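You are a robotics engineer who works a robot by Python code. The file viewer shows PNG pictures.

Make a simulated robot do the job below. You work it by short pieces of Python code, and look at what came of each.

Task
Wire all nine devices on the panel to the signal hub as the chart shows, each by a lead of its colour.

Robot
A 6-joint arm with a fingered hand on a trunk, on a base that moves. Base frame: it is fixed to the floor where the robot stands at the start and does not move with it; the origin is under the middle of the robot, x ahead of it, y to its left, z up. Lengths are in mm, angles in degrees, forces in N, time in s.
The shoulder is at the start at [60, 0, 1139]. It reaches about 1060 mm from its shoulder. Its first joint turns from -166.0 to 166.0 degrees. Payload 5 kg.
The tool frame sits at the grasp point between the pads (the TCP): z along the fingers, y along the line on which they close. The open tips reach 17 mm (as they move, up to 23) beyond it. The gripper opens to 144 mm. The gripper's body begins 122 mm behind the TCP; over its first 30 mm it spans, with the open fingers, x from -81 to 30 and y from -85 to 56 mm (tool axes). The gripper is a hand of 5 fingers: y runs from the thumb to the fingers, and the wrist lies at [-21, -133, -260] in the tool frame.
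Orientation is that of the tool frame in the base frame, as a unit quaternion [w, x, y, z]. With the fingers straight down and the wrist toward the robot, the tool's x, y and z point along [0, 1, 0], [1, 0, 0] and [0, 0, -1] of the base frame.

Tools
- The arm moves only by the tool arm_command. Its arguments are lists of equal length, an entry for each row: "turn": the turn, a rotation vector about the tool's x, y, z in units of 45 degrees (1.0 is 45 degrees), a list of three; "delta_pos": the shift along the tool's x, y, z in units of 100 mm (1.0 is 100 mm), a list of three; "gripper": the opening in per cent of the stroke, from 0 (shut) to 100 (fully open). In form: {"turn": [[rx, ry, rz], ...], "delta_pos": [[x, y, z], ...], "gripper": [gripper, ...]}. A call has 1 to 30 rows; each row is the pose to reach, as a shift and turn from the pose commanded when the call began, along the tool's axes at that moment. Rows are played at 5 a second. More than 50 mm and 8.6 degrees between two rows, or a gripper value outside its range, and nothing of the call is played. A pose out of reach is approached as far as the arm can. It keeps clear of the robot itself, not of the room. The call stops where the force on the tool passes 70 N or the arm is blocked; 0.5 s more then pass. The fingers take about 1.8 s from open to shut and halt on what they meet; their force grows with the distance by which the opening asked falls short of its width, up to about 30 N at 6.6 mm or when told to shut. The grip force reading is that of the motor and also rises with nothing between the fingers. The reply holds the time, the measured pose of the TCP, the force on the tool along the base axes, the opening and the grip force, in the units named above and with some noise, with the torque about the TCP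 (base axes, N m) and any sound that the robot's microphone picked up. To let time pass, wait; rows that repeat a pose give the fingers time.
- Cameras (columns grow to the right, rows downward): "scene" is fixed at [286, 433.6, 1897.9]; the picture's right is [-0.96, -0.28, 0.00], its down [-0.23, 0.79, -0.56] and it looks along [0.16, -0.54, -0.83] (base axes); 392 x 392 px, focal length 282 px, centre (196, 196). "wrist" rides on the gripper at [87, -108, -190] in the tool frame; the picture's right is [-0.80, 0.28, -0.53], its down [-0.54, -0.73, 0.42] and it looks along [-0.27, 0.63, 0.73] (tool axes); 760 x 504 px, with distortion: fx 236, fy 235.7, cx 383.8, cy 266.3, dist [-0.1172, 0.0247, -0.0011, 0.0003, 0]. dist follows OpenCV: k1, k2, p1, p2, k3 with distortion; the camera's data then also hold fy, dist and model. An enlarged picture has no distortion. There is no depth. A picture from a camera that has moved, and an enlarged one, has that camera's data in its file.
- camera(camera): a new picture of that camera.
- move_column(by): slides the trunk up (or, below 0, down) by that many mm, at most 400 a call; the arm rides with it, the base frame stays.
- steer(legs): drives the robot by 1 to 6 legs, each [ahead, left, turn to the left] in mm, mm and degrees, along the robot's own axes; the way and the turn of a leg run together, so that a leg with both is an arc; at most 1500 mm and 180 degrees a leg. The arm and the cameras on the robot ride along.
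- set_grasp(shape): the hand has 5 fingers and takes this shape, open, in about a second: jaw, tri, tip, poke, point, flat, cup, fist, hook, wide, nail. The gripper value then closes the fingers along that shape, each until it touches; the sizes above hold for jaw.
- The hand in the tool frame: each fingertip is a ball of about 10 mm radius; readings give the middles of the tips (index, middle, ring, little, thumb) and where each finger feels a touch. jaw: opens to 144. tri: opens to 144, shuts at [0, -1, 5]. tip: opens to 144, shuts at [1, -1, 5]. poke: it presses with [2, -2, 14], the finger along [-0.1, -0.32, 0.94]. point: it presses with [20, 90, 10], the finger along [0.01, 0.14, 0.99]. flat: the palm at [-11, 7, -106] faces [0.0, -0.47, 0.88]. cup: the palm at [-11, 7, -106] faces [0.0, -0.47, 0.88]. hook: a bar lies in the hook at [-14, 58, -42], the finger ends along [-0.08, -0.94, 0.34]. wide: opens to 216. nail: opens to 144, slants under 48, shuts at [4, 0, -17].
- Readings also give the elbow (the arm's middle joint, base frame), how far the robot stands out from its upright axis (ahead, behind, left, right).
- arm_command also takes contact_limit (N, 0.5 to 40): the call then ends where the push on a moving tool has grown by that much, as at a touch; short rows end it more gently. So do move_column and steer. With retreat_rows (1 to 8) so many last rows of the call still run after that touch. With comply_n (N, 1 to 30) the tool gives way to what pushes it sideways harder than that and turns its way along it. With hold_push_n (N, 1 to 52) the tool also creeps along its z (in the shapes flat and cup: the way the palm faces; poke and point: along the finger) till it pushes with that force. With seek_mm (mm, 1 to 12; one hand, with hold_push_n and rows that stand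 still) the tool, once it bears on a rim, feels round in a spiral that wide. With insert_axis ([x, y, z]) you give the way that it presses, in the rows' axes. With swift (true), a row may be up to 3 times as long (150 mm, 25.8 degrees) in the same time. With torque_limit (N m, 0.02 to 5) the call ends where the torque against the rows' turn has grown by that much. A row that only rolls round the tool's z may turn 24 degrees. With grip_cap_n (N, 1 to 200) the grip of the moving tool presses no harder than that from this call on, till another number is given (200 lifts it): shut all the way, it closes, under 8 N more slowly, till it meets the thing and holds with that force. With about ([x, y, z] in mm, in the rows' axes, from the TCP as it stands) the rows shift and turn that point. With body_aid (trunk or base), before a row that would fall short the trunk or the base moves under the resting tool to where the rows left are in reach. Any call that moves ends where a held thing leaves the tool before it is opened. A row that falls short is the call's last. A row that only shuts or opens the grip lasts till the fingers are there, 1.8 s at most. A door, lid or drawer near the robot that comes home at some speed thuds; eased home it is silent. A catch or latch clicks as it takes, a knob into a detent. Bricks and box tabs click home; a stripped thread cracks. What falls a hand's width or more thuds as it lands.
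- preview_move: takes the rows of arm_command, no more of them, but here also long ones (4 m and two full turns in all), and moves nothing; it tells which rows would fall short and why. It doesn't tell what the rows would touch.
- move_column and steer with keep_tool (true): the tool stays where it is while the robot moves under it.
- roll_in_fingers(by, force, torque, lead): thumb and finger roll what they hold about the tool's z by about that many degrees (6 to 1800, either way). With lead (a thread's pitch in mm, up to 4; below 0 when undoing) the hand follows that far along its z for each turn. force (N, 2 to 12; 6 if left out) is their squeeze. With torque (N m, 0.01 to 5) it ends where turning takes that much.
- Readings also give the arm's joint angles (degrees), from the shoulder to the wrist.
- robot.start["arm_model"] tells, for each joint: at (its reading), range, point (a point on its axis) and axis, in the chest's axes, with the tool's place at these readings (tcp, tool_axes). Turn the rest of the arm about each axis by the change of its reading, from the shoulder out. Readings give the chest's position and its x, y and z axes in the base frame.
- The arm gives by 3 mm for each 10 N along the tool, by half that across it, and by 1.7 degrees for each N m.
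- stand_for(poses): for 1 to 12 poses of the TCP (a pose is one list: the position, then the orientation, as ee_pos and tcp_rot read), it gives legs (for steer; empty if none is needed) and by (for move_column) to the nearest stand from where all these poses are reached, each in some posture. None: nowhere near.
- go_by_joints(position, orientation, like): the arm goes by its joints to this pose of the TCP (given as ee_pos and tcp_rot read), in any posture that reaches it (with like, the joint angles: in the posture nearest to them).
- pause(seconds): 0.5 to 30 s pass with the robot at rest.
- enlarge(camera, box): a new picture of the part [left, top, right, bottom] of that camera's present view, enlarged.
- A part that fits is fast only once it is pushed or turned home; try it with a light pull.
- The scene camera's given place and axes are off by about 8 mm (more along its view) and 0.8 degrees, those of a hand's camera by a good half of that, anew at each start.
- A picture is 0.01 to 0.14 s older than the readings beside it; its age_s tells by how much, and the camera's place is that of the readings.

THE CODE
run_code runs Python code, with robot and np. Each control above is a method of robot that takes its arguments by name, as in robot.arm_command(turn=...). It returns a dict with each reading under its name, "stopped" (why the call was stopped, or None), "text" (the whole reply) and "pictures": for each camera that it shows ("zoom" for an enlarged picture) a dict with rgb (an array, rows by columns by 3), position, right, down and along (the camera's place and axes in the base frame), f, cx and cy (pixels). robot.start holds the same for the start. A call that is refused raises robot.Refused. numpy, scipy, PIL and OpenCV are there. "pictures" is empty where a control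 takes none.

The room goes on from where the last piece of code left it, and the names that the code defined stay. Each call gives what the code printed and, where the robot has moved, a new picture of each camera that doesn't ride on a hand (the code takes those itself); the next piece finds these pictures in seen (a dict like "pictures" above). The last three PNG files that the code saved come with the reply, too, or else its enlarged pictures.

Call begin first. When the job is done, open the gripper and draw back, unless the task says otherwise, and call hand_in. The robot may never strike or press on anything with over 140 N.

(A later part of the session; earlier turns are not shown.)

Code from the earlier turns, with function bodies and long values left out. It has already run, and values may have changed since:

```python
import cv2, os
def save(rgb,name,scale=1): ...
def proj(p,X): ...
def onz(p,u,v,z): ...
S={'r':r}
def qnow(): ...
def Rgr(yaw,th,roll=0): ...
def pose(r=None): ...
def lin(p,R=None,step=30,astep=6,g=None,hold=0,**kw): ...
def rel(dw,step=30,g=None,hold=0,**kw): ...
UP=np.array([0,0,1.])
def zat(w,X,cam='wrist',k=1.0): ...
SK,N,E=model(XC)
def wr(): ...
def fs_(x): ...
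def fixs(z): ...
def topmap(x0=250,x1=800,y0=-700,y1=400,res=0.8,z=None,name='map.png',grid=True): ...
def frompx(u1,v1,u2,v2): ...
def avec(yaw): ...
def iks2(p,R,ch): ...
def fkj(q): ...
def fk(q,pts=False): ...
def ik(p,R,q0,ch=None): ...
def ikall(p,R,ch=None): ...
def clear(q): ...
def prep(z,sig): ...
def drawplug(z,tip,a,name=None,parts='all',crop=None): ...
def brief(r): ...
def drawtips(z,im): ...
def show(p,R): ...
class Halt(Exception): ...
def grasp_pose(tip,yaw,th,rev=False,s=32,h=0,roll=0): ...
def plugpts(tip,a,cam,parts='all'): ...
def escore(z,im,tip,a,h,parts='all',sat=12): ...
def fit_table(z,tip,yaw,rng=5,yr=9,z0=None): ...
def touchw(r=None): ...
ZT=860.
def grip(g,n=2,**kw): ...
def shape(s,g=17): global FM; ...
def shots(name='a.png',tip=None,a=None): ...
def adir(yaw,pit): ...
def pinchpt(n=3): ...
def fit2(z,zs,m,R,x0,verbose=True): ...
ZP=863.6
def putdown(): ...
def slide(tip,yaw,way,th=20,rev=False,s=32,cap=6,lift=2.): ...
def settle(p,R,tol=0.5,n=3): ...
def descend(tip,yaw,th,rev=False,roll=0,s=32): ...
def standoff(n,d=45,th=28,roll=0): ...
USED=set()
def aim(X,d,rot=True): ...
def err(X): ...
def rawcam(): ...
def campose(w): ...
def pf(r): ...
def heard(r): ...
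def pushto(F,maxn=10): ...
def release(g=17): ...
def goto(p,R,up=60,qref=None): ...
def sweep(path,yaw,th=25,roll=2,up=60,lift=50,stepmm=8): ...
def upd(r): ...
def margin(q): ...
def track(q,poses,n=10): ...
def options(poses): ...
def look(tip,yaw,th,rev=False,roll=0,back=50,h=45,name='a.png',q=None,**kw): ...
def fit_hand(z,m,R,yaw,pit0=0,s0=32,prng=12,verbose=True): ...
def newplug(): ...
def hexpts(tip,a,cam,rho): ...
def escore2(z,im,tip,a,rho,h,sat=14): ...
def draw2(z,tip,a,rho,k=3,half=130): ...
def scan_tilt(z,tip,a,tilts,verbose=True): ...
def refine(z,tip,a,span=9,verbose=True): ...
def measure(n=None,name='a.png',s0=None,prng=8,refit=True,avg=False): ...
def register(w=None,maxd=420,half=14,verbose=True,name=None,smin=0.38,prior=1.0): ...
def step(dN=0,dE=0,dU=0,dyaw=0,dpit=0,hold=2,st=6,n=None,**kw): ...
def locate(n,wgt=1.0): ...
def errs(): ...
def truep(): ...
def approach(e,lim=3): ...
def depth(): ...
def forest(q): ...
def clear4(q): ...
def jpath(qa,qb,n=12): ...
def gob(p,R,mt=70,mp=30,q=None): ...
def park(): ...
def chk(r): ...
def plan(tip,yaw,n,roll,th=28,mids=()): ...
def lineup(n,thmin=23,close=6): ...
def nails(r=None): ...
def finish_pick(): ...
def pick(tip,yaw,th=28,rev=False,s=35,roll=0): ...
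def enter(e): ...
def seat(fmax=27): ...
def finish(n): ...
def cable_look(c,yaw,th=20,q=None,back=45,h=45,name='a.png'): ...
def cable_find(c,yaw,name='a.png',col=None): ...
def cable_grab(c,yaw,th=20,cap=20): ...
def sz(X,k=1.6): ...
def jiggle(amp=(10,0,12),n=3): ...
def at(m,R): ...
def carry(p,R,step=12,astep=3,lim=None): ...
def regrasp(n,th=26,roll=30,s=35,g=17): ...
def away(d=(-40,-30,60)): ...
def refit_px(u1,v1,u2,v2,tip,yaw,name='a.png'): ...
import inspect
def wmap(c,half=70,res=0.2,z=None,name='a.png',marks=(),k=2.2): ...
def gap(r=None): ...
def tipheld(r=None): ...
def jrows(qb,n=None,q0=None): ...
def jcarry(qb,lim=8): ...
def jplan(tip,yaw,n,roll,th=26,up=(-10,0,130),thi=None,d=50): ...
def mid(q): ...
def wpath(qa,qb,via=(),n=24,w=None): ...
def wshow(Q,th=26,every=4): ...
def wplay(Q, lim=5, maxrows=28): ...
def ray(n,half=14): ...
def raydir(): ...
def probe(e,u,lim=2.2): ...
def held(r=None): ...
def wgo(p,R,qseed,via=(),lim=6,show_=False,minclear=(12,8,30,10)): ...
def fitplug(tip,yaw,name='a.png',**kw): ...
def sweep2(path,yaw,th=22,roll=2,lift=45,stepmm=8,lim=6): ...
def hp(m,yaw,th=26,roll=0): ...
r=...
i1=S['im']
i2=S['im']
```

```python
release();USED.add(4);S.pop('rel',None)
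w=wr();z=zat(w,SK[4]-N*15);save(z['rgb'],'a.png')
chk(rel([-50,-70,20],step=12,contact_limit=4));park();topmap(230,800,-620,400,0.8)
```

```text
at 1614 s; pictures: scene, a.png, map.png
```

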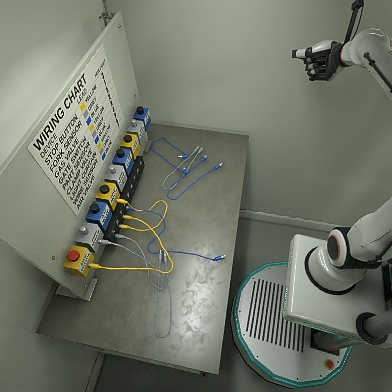

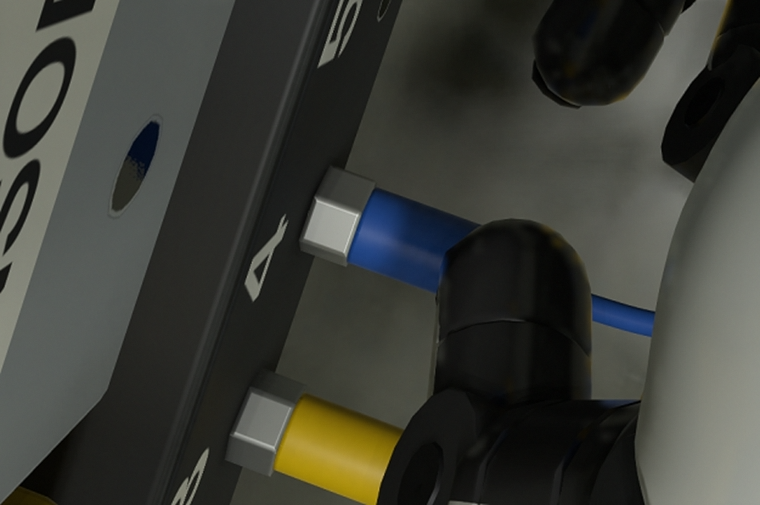

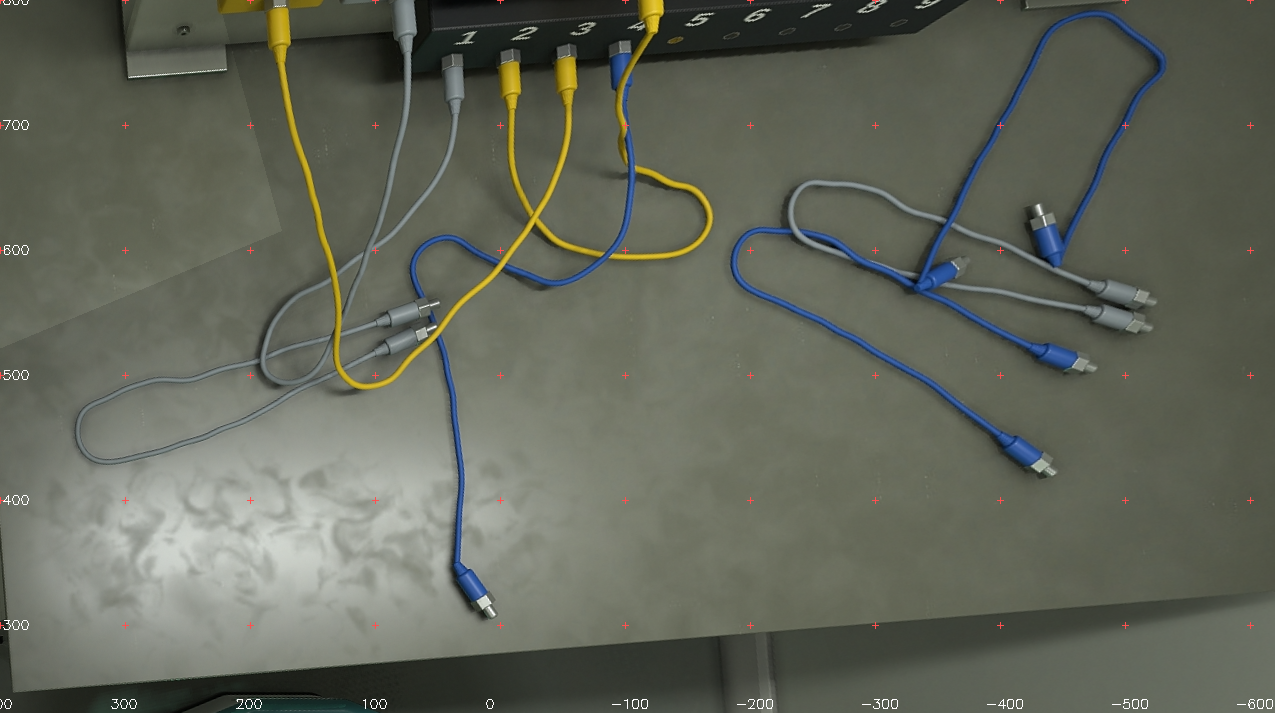

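```python
R=Rgr(0,26);r=gob(np.array([470,-440,1000.]),R);print(qnow())
w=wmap(np.array([590,-370.]),130,0.28,k=4)
z=zat(w,np.array([580,-340,ZP]),k=1.0);z2=zat(w,np.array([600,-440,ZP]),k=1.0);save(np.hstack([z['rgb'],z2['rgb']]),'b.png')
```

```text
[ 38.5  18.6 111.8 -68.2  19.  112.2]
at 1620 s; pictures: scene, a.png, b.png
```

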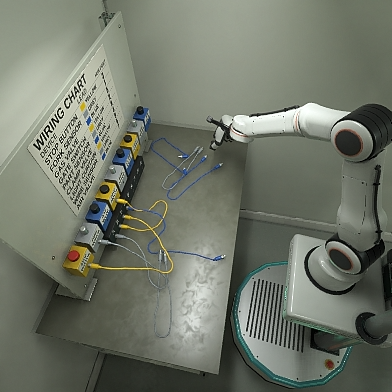

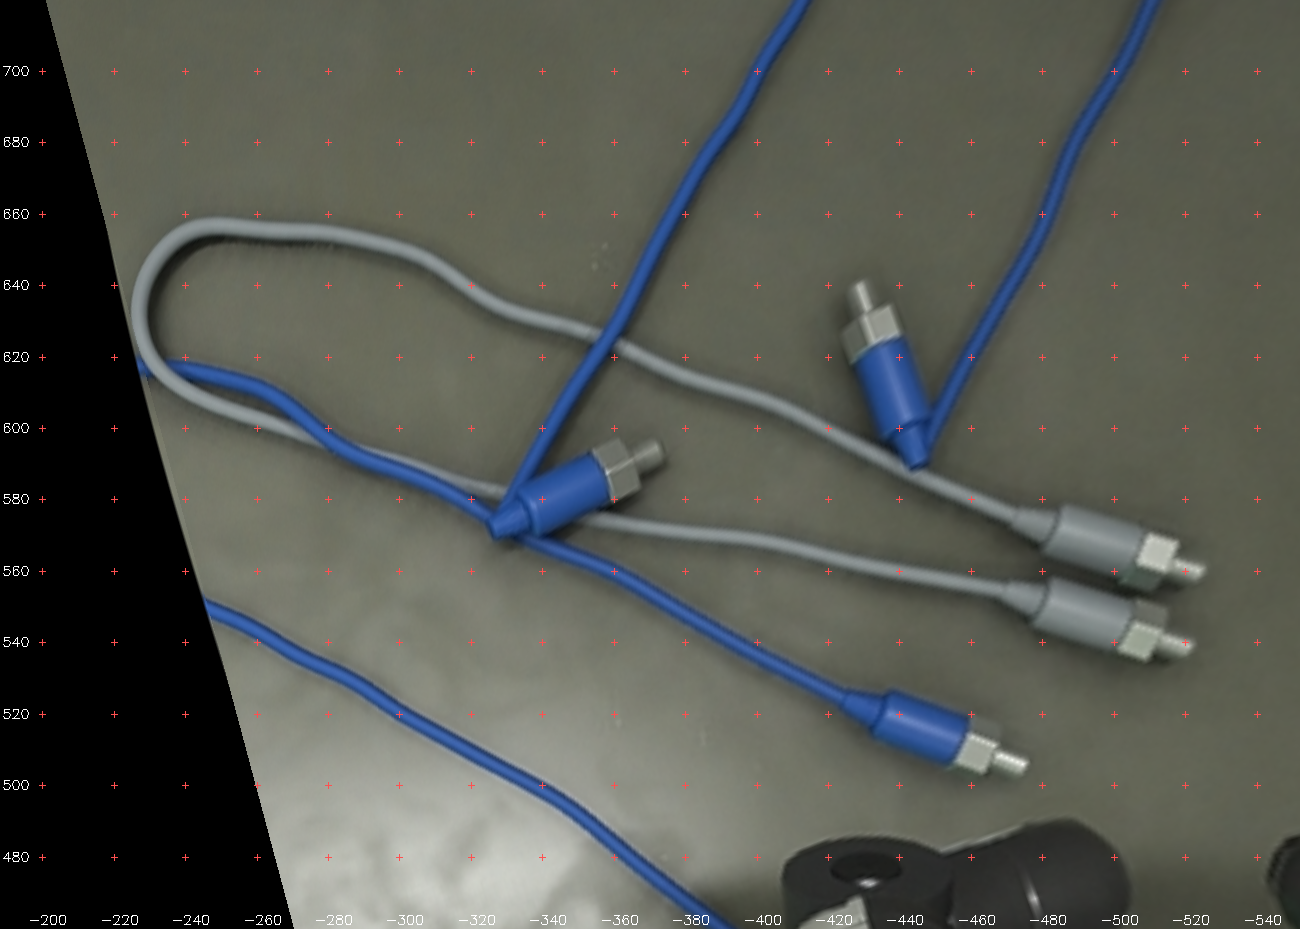

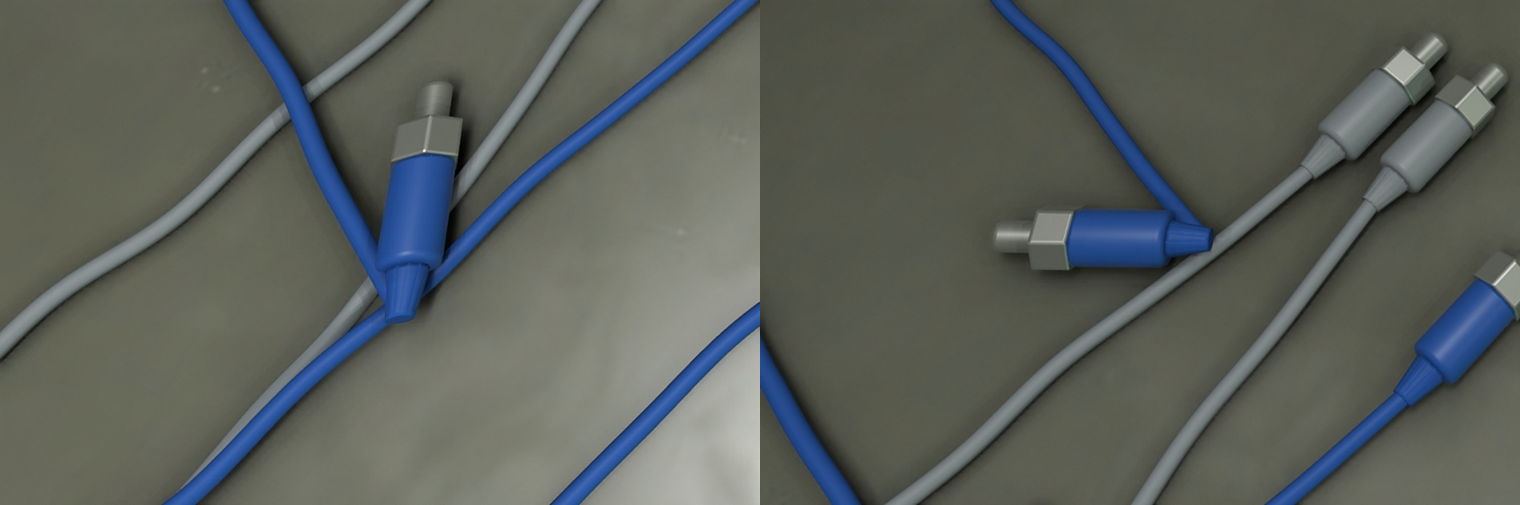

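```python
shape('tip',13)
tip,yaw=S['w2w'](860,283),None;rear=S['w2w'](920,465);yaw=np.degrees(np.arctan2(*(tip-rear)[1::-1]));print(tip,yaw)
t2,y2=fitplug(tip,yaw)
th=22;c=t2-avec(y2)*22
g=grasp_pose(c,y2,th,s=0,roll=2,h=3);e2=hp((668,-452,ZT+16),y2+65,th,2)
for qa in ikall(*g):
    print(np.round(qa),track(qa,[g,e2]))
    for qb in ikall(*e2):
        if np.abs(qa-qb).max()<130: wshow(wpath(qa,qb,n=12),th,3)
```

```text
[ 640.76 -428.8   863.6 ] 18.24585452757825
fit [ 640.76 -428.8   863.6 ] 18.2 -> [ 638.7  -426.91  863.6 ] 19.0 0.44 [ 38.6  18.6 111.9 -68.2  18.9 112.2]
[  35.   46.   85.  151.  -12. -103.] (np.float64(314.4), 35, 0, 11, [21, 117, -43], array([  43.,   57.,   50.,  164.,  -41., -172.]))
[ 35.  46.  85. -35.  12.  71.] (np.float64(28.6), 37, 15, 11, [24, 40, 66], array([ 44.,  77.,  27.,  20.,  73., -64.]))
at 1624 s; pictures: scene, a.png
```

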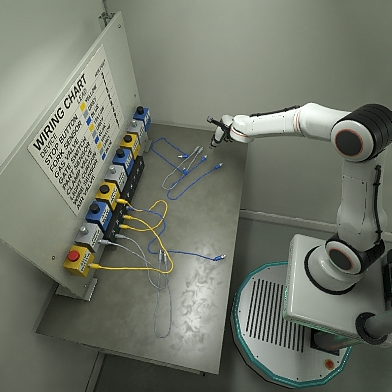

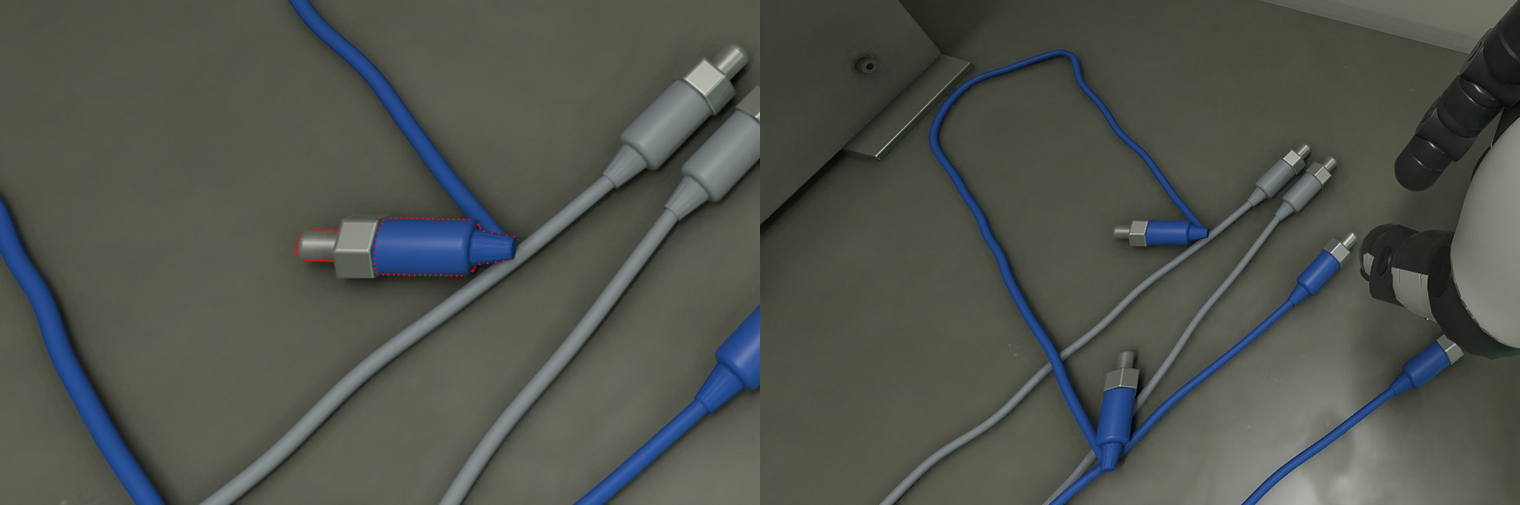

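```python
r=upd(robot.steer(legs=[[100,0,0]]));print(r['robot x, y, heading'],r['ee_pos'],qnow())
for dy in (50,65):
    e2=hp((662,-452,ZT+16),y2+dy,th,2)
    for qa in ikall(*g):
        print(np.round(qa),track(qa,[g,e2]))
        for qb in ikall(*e2):
            if np.abs(qa-qb).max()<130: wshow(wpath(qa,qb,n=12),th,3)
```

```text
[-1.8, -0.3, -0.2] [569.0, -442.1, 998.2] [ 38.6  18.6 111.9 -68.1  18.9 112.2]
[ 41.  36. 103. 103.  -2. -65.] (np.float64(0.0), 40, 46, 3, [24, 43, 67], array([ 49.,  56.,  66.,  37.,  52., -67.]))
[ 41  36 103 103  -2 -65] [ 618 -434  874] yaw 18 pitch 0 roll 1 (24, 131, 140, 289) 44
[ 45  39  99  87  12 -66] [ 629 -439  874] yaw 30 pitch 2 roll 0 (25, 113, 117, 305) 48
[ 48  43  92  70  25 -66] [ 640 -443  875] yaw 42 pitch 3 roll 0 (25, 91, 95, 318) 55
[ 49  49  81  53  38 -67] [ 651 -448  875] yaw 55 pitch 2 roll 0 (26, 68, 77, 333) 66
[ 49  56  66  37  52 -67] [ 662 -452  876] yaw 68 pitch 0 roll 2 (26, 43, 67, 348) 62
min [ 24  43  67 289] 44.11410999526599
[ 41.  36. 103. -77.   2. 113.] (np.float64(0.0), 38, 23, 3, [24, 43, 67], array([  49.,   56.,   66., -116.,  -52.,  140.]))
[ 41  36 103 -77   2 113] [ 618 -434  874] yaw 18 pitch 0 roll 2 (24, 131, 140, 289) 44
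[ 45  39  99 -87 -12 120] [ 629 -439  875] yaw 30 pitch 2 roll 1 (25, 114, 117, 305) 48
[ 48  43  92 -96 -25 126] [ 640 -443  875] yaw 42 pitch 4 roll 0 (25, 93, 95, 317) 46
[  49   49   81 -106  -38  133] [ 651 -448  876] yaw 55 pitch 3 roll 0 (26, 69, 76, 332) 39
[  49   56   66 -116  -52  140] [ 662 -452  876] yaw 68 pitch 0 roll 1 (26, 43, 67, 348) 32
min [ 24  43  67 289] 32.091600359698816
[ 41.  36. 103. 103.  -2. -65.] (np.float64(0.0), 36, 46, 5, [24, 33, 42], array([ 50.,  65.,  49.,  26.,  70., -77.]))
[ 41  36 103 103  -2 -65] [ 618 -434  874] yaw 18 pitch 0 roll 1 (24, 131, 140, 289) 44
[ 46  40  98  84  16 -68] [ 629 -439  874] yaw 33 pitch 3 roll 0 (25, 111, 111, 307) 49
[ 50  46  88  65  34 -71] [ 640 -443  875] yaw 50 pitch 5 roll 0 (25, 86, 85, 323) 59
[ 51  55  71  45  52 -74] [ 651 -448  875] yaw 67 pitch 4 roll 0 (26, 59, 69, 343) 63
[ 50  65  49  26  70 -77] [ 662 -452  876] yaw 83 pitch 0 roll 1 (26, 33, 42, 361) 47
min [ 24  33  42 289] 44.11410999526599
[ 41.  36. 103. -77.   2. 113.] (np.float64(0.0), 33, 29, 5, [24, 33, 42], array([  50.,   65.,   49., -115.,  -70.,  141.]))
[ 41  36 103 -77   2 113] [ 618 -434  874] yaw 18 pitch 0 roll 2 (24, 131, 140, 289) 44
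[ 46  40  98 -86 -16 120] [ 629 -439  875] yaw 32 pitch 4 roll 1 (24, 113, 112, 307) 49
[ 50  46  88 -96 -34 127] [ 640 -443  875] yaw 47 pitch 7 roll 0 (25, 90, 85, 323) 45
[  52   55   72 -106  -52  134] [ 651 -448  876] yaw 65 pitch 6 roll 0 (26, 62, 67, 342) 38
[  50   65   49 -115  -70  141] [ 662 -452  876] yaw 83 pitch 0 roll 1 (26, 33, 42, 361) 31
min [ 24  33  42 289] 30.67027898997543
at 1625 s; pictures: scene
```

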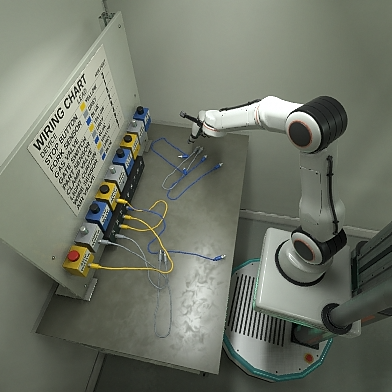

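```python
for th in (8,12,30,34):
    g=grasp_pose(c,y2,th,s=0,roll=2,h=3);e2=hp((662,-452,ZT+16),y2+60,th,2)
    for qa in ikall(*g):
        print(th,np.round(qa),'down',track(qa,[g,(g[0]+UP*45,g[1])])[:4],'turn',track(qa,[g,e2]))
```

```text
8 [ 36.  38.  96. 138. -22. -94.] down (np.float64(0.0), 1, 17, 22) turn (np.float64(151.6), 24, 0, 14, [24, 81, 42], array([  43.,   44.,   82.,  164.,  -16., -172.]))
8 [ 36.  38.  96. -53.  22.  75.] down (np.float64(0.0), 1, 51, 22) turn (np.float64(0.0), 25, 52, 14, [25, 31, 90], array([ 46.,  53.,  69.,  29.,  46., -72.]))
12 [ 37.  37.  98. 136. -16. -94.] down (np.float64(0.0), 1, 16, 16) turn (np.float64(173.4), 29, 0, 11, [23, 91, 30], array([  44.,   44.,   81.,  164.,  -17., -172.]))
12 [ 37.  37.  98. -52.  16.  78.] down (np.float64(0.0), 1, 49, 16) turn (np.float64(0.0), 31, 50, 11, [25, 33, 83], array([ 47.,  55.,  65.,  30.,  51., -73.]))
30 [ 44.  37. 106. -36. -10.  81.] down (np.float64(0.0), 4, 41, 7) turn (np.float64(0.0), 27, 25, 14, [23, 39, 24], array([  52.,   68.,   47., -109.,  -74.,  147.]))
30 [  44.   37.  106.  139.   10. -105.] down (np.float64(0.0), 4, 27, 7) turn (np.float64(0.0), 29, 44, 14, [23, 39, 24], array([ 52.,  68.,  47.,  29.,  74., -74.]))
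34 [ 45.  37. 107. -36. -16.  85.] down (np.float64(0.0), 2, 39, 12) turn (np.float64(0.0), 21, 20, 19, [22, 40, 10], array([  52.,   72.,   41., -106.,  -79.,  152.]))
34 [  45.   37.  107.  136.   16. -103.] down (np.float64(0.0), 2, 29, 12) turn (np.float64(0.0), 22, 39, 19, [22, 40, 10], array([ 52.,  72.,  41.,  29.,  79., -73.]))
at 1625 s; pictures: none, as the robot has not moved
```

```python
th=33;qg=np.array([45,37,107,-36,-16,85.]);g=grasp_pose(c,y2,th,s=0,roll=2)
wgo(g[0]+UP*45-avec(y2)*35,g[1],qg,lim=None)
t2,y2=fitplug(t2,y2,name='b.png');c=t2-avec(y2)*22
if S['score']>0.5:
    r=descend(c,y2,th,roll=2,s=0);r=grip(0,5,grip_cap_n=8);brief(r);print(gap(),qnow())
    save(zat(wr(),c,k=1.6)['rgb'],'a.png')
```

```text
q [ 48.3  30.5 110.  -57.6 -13.7 102.4]
fit [ 638.7  -426.91  863.6 ] 19.0 -> [ 638.86 -427.31  863.6 ] 18.9 0.43 [ 48.3  30.5 110.  -57.5 -13.6 102.3]
at 1630 s; pictures: scene, b.png
```

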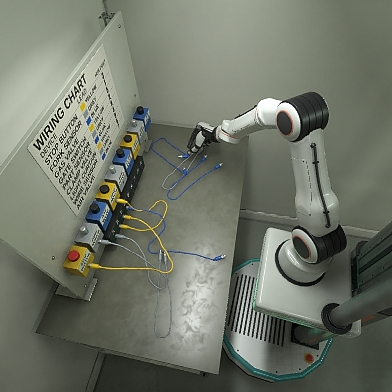

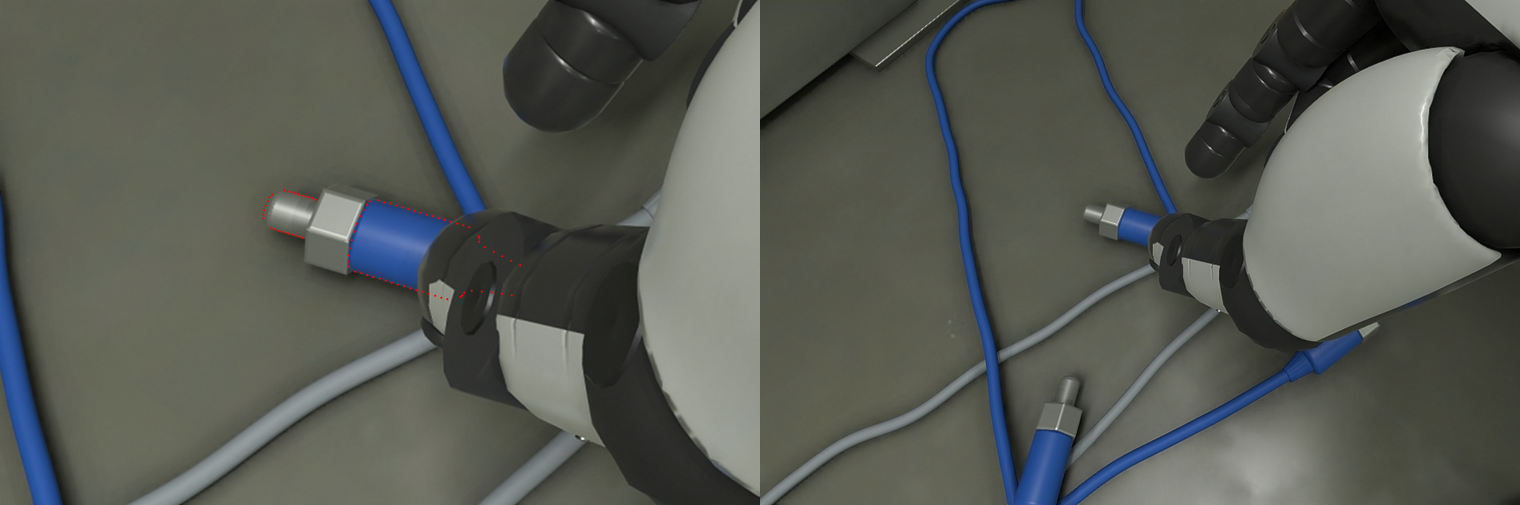

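```python
c=t2-avec(y2)*23
r=descend(c,y2,th,roll=2,s=0);r=grip(0,5,grip_cap_n=8);brief(r);print(gap(),qnow())
if held():
    rel([0,0,1.5],step=1);m=mid(qnow())
    for cc,dy in (((640,-442),25),((660,-450),55)):
        pe,Re=hp((*cc,m[2]),y2+dy,th,2);r=lin(pe,Re,step=4,astep=1.5);brief(r)
        if r['stopped']: break
print(qnow(),clear(qnow()))
grip(15);chk(rel([0,0,30],step=10));chk(rel([-40,-10,25],step=15,hold=2))
w=wmap(np.array([650,-440.]),100,0.28,k=3)
```

```text
STOPPED: stopped in row 11: the force on the tool changed by as much as was asked; the commanded po
tips above table 15.3 xy err [1.57 0.32] touch [[-7.0, 20.0, 16.1], None, None, None, None] [[625.0, -453.4, 861.0], None] [-0.3, 0.1, 1.0]
{'ee_pos': [615.9, -436.1, 878.8], 'contact_force': [-0.5, 0.8, -0.1], 'mean force': [-0.05, 0.05, 0.07], 'gripper_width': 15.0, 'gripper_force': 6.9, 'touch': [[-0.1, 9.5, 7.0], None, None, None, [-0.9, -7.5, 6.2]]} tips [0.4, 15.8, 4.9] [-0.1, -16.2, 3.5] []
12.034512638715142 [ 44.6  37.  107.  -34.1 -14.6  82.3]
{'ee_pos': [637.0, -444.8, 879.1], 'contact_force': [-0.1, -0.4, 0.0], 'mean force': None, 'gripper_width': 15.0, 'gripper_force': 6.9, 'touch': [[0.2, 8.6, 7.6], None, None, None, [-0.9, -7.4, 6.3]]} tips [0.4, 15.8, 4.9] [-0.1, -16.2, 3.5] []
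{'ee_pos': [660.4, -453.0, 878.6], 'contact_force': [-0.3, -0.2, -0.4], 'mean force': None, 'gripper_width': 15.0, 'gripper_force': 7.4, 'touch': [[-1.0, 8.5, 6.3], None, None, None, [-1.2, -7.5, 6.5]]} tips [0.4, 15.8, 4.9] [-0.1, -16.2, 3.5] []
[  52.    65.3   52.7 -107.5  -69.7  147.2] (25, 43, 31)
at 1651 s; pictures: scene, a.png
```

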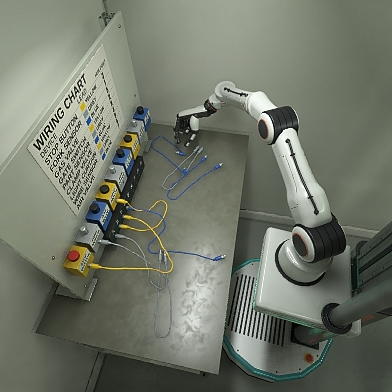

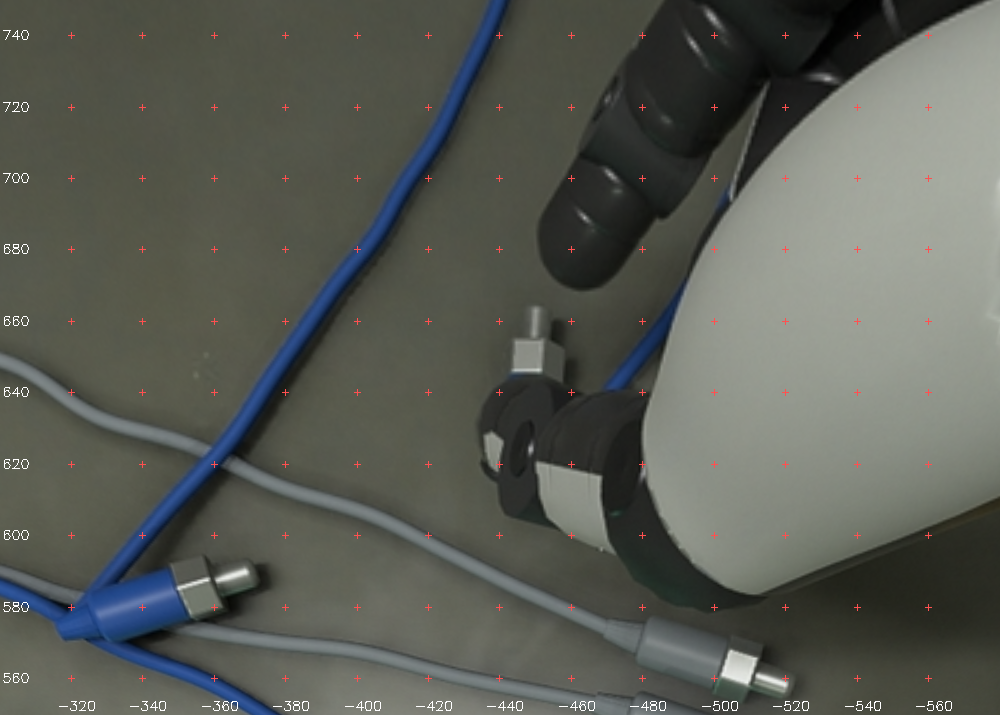

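```python
chk(rel([-10,10,25],step=15));shape('nail',16)
tip=np.array([664,-450,ZP]);yaw=0;th=28
g=grasp_pose(tip-avec(yaw)*30,25,th,s=0)
for qa in ikall(*g): print(np.round(qa),track(qa,[g,(g[0]+UP*45,g[1])]))
qg=ik(*g,np.array([45,37,107,-36,-16,85.]))[0]
wgo(g[0]+UP*55-avec(25)*50,g[1],qg,lim=None)
t2,y2=fitplug(tip,yaw,name='b.png',yr=13)
c=t2-avec(y2)*30;hy=y2+25
w=wmap(c,55,0.17,marks=[c+avec(hy+90)*21.5,c-avec(hy+90)*21.5])
```

```text
[ 44.  42.  99. -48. -12.  87.] (np.float64(0.0), 3, 47, 9, [5, 109, 116], array([ 44.,  37., 100., -72.,  -9., 110.]))
[ 44.  42.  99. 127.  12. -99.] (np.float64(0.0), 3, 39, 9, [5, 109, 116], array([ 44.,  37., 100., 103.,   9., -74.]))
q [ 49.   34.7 103.2 -77.  -14.  113.6]
fit [ 664.  -450.   863.6] 0 -> [ 661.41 -453.25  863.6 ] -5.2 0.52 [ 49.   34.7 103.1 -77.  -14.  113.6]
at 1660 s; pictures: scene, b.png, a.png
```

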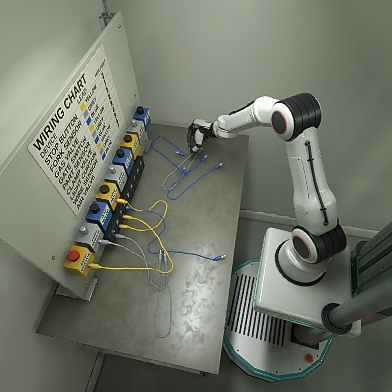

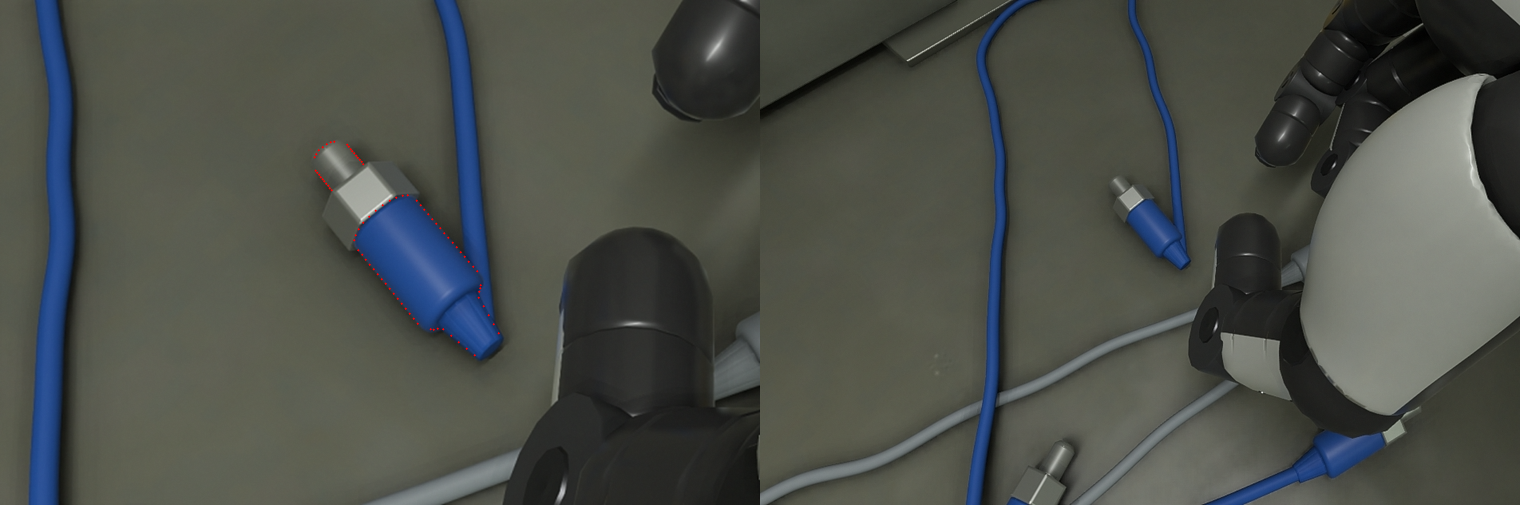

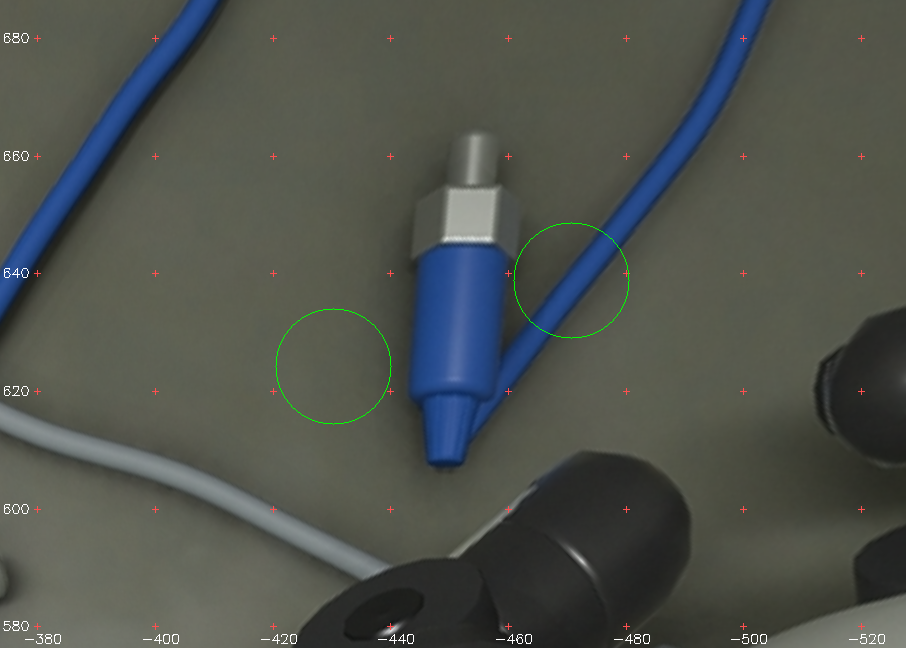

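```python
th=13;cb=np.array([642,-373,ZP-3]);hy=-30
g=grasp_pose(cb,hy,th,s=2)
way=[g,(g[0]+np.array([-35,20,110]),g[1]),hp((520,-290,1000),-60,th),hp((460,-200,960),-90,th),hp((460,-260,875),-90,th)]
for qa in ikall(*g): print(np.round(qa),track(qa,way))
qg=ik(*g,np.array([30,37,100,-50,40,90.]))[0];print(qg)
wgo(g[0]+UP*55-avec(hy)*40,g[1],qg,lim=None)
c2,hy2=cable_find(cb,hy,name='b.png')
w=wmap(np.array([620,-370.]),70,0.2,marks=[c2+avec(hy2+90)*19.4,c2-avec(hy2+90)*19.4])
```

```text
[ 20.  48.  84. 148. -64. -26.] (np.float64(223.9), 4, 0, 65, [11, 10, 225], array([ 17.,  40.,  95., 164., -95.,  26.]))
[ 20.  48.  84. -67.  64. 119.] (np.float64(0.0), 3, 22, 65, [4, 10, 225], array([ 18.,  40.,  97., -49.,  92., 150.]))
[ 20.03  47.66  84.21 -67.14  64.14 118.92]
q [ 19.3  37.1  94.1 -67.1  65.5 118.4]
cable [ 638.3  -379.41  860.6 ] -30.0 70.9
at 1665 s; pictures: scene, b.png, a.png
```

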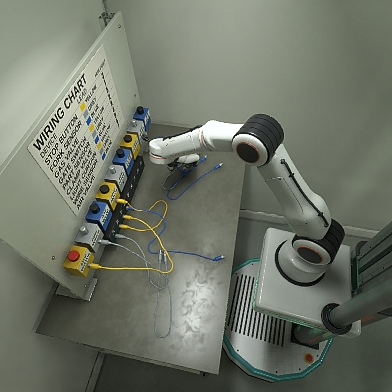

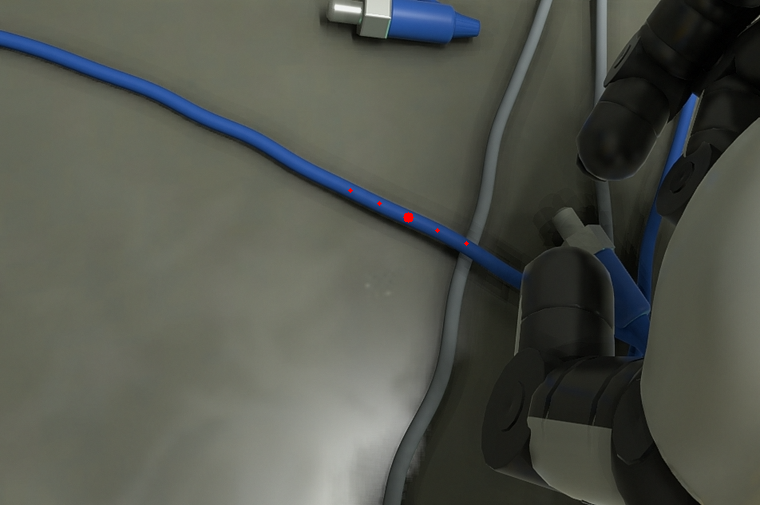

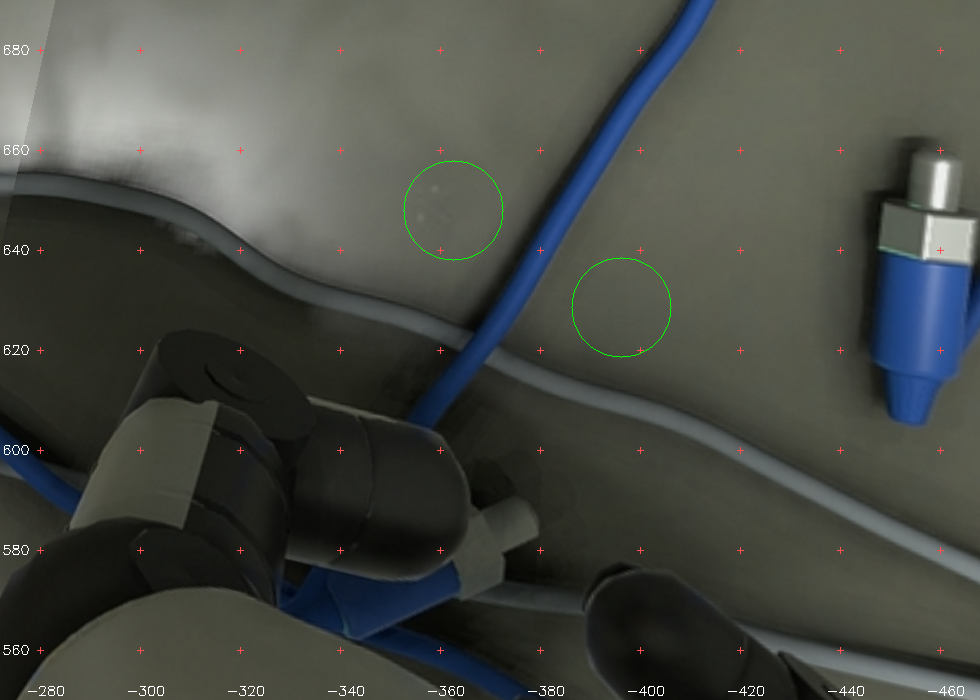

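```python
th=18;c2=np.array([642,-377,ZP-3]);hy=-26
g=grasp_pose(c2,hy,th,s=2);print(clear(ik(*g,qnow())[0]))
cable_grab(c2,hy,th=th)
p,R=pose();carry(p+np.array([-15,8,45]),R,step=6,lim=3);p,R=pose();carry(p+np.array([-25,12,60]),R,step=8,lim=3);brief(S['r'])
save(wr()['rgb'],'a.png');save(sz(np.array([600,-360,900.]),1.3),'b.png')
```

```text
(0, 26, 219)
STOPPED: stopped in row 11: the force on the tool changed by as much as was asked; the commanded po
tips above table 11.7 xy err [-0.99  0.49] touch [[-1.8, 13.4, -7.0], None, None, None, [-2.3, -12.7, -7.1]] [[631.9, -387.0, 860.6], [642.8, -363.3, 860.5]] [0.2, 0.4, 0.6]
{'ee_pos': [641.3, -378.5, 860.2], 'contact_force': [-0.2, -0.5, -0.5], 'mean force': None, 'gripper_width': 0.1, 'gripper_force': 9.5, 'touch': None} tips [5.1, 6.3, -15.9] [3.1, -12.2, -17.8] []
{'ee_pos': [601.6, -357.5, 964.9], 'contact_force': [0.4, -0.2, 0.0], 'mean force': None, 'gripper_width': 0.1, 'gripper_force': 9.0, 'touch': None} tips [5.1, 6.3, -15.9] [3.1, -12.2, -17.8] []
at 1683 s; pictures: scene, a.png, b.png
```

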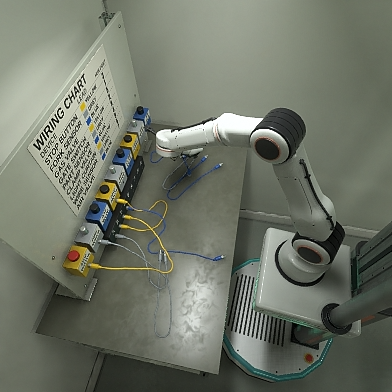

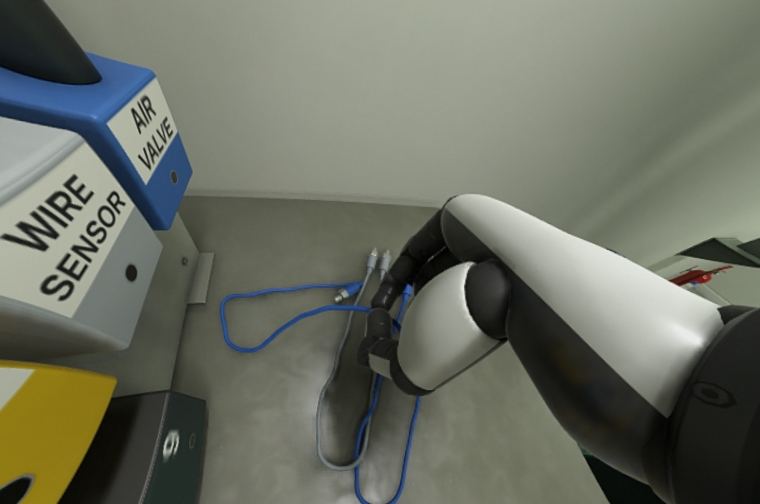

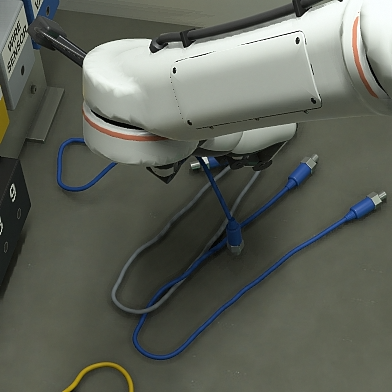

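```python
s0=robot.camera(camera='scene')['pictures']['scene']
a=sz(np.array([560,-330,900.]),0.5);b=zat(wr(),np.array([620,-450,ZP]),k=1.3)['rgb']
save(np.hstack([cv2.resize(a,(505,505)),b]),'a.png');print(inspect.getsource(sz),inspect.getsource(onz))
```

```text
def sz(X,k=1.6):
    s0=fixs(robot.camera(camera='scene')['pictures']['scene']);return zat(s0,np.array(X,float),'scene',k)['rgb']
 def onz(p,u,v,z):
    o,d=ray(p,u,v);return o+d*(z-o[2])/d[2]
at 1685 s; pictures: a.png
```

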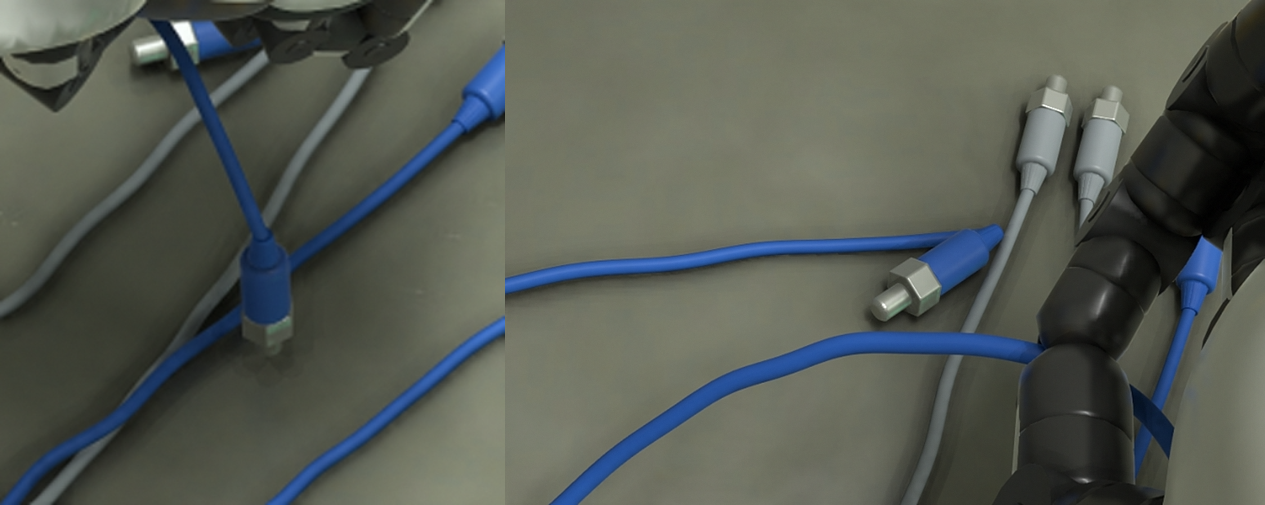

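```python
sockray=ray
def ray(p,u,v):
    if p.get('dist') is not None and np.any(np.array(p['dist'])!=0):
        K=np.array([[p['f'],0,p['cx']],[0,p.get('fy',p['f']),p['cy']],[0,0,1.]]);x,y=cv2.undistortPoints(np.array([[[u,v]]],float),K,np.array(p['dist'],float))[0,0]
    else: x,y=(u-p['cx'])/p['f'],(v-p['cy'])/p['f']
    d=np.array(p['along'])+x*np.array(p['right'])+y*np.array(p['down']);return np.array(p['position'],float),d/np.linalg.norm(d)
w=wr();X=np.array([620,-450,ZP]);print(onz(w,*proj(w,X),ZP));z=zat(w,X);print(onz(z,*proj(z,X),ZP))
carry(*hp((600,-300,1020),-45,20),step=10,lim=3)
carry(*hp((545,-230,1010),-65,20),step=10,lim=3);brief(S['r'])
topmap(300,800,-620,100,0.65);save(wr()['rgb'],'a.png')
```

```text
[ 620.  -450.   863.6]
[ 620.  -450.   863.6]
{'ee_pos': [546.9, -233.3, 991.4], 'contact_force': [-0.2, -0.6, 0.4], 'mean force': None, 'gripper_width': 0.1, 'gripper_force': 8.6, 'touch': None} tips [5.1, 6.3, -15.9] [3.1, -12.2, -17.8] []
at 1693 s; pictures: scene, map.png, a.png
```

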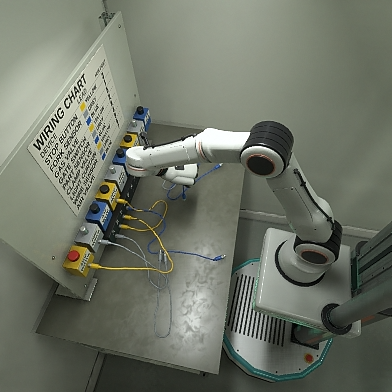

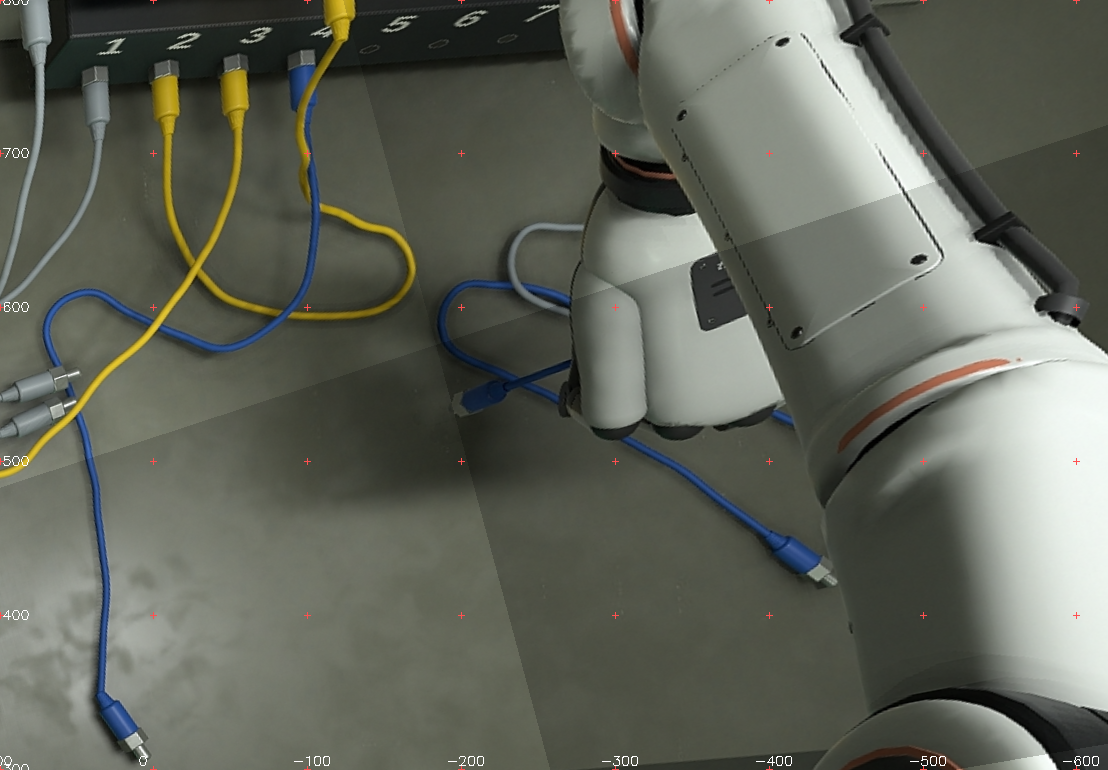

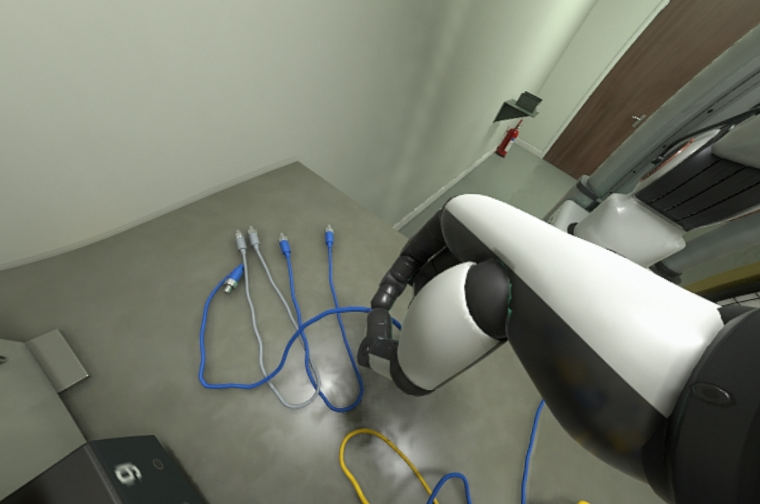

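```python
def laydown(nose,hy,L=129,h0=113,r0=65,th=20,extra=12,lim=4):
    "ring-held cable, plug hanging behind the hand; lay it so that the nose rests at nose and points opposite to hy"
    a=avec(hy);n=np.array([nose[0],nose[1],ZT])
    carry(*hp(n+a*r0+UP*(h0+14),hy,th),step=10,lim=lim)
    for rr,hh in [(r0,h0-2),(r0+22,h0-14),(r0+44,h0-42),(L-5,h0*0.35),(L+extra,20)]:
        carry(*hp(n+a*rr+UP*hh,hy,th),step=7,lim=lim)
    grip(14);chk(rel([0,0,12],step=4));chk(rel([0,0,60],step=15))
laydown((462,-140),-72)
chk(rel([0,0,40],step=20));park();topmap(300,800,-620,100,0.65)
```

```text
at 1714 s; pictures: scene, map.png
```

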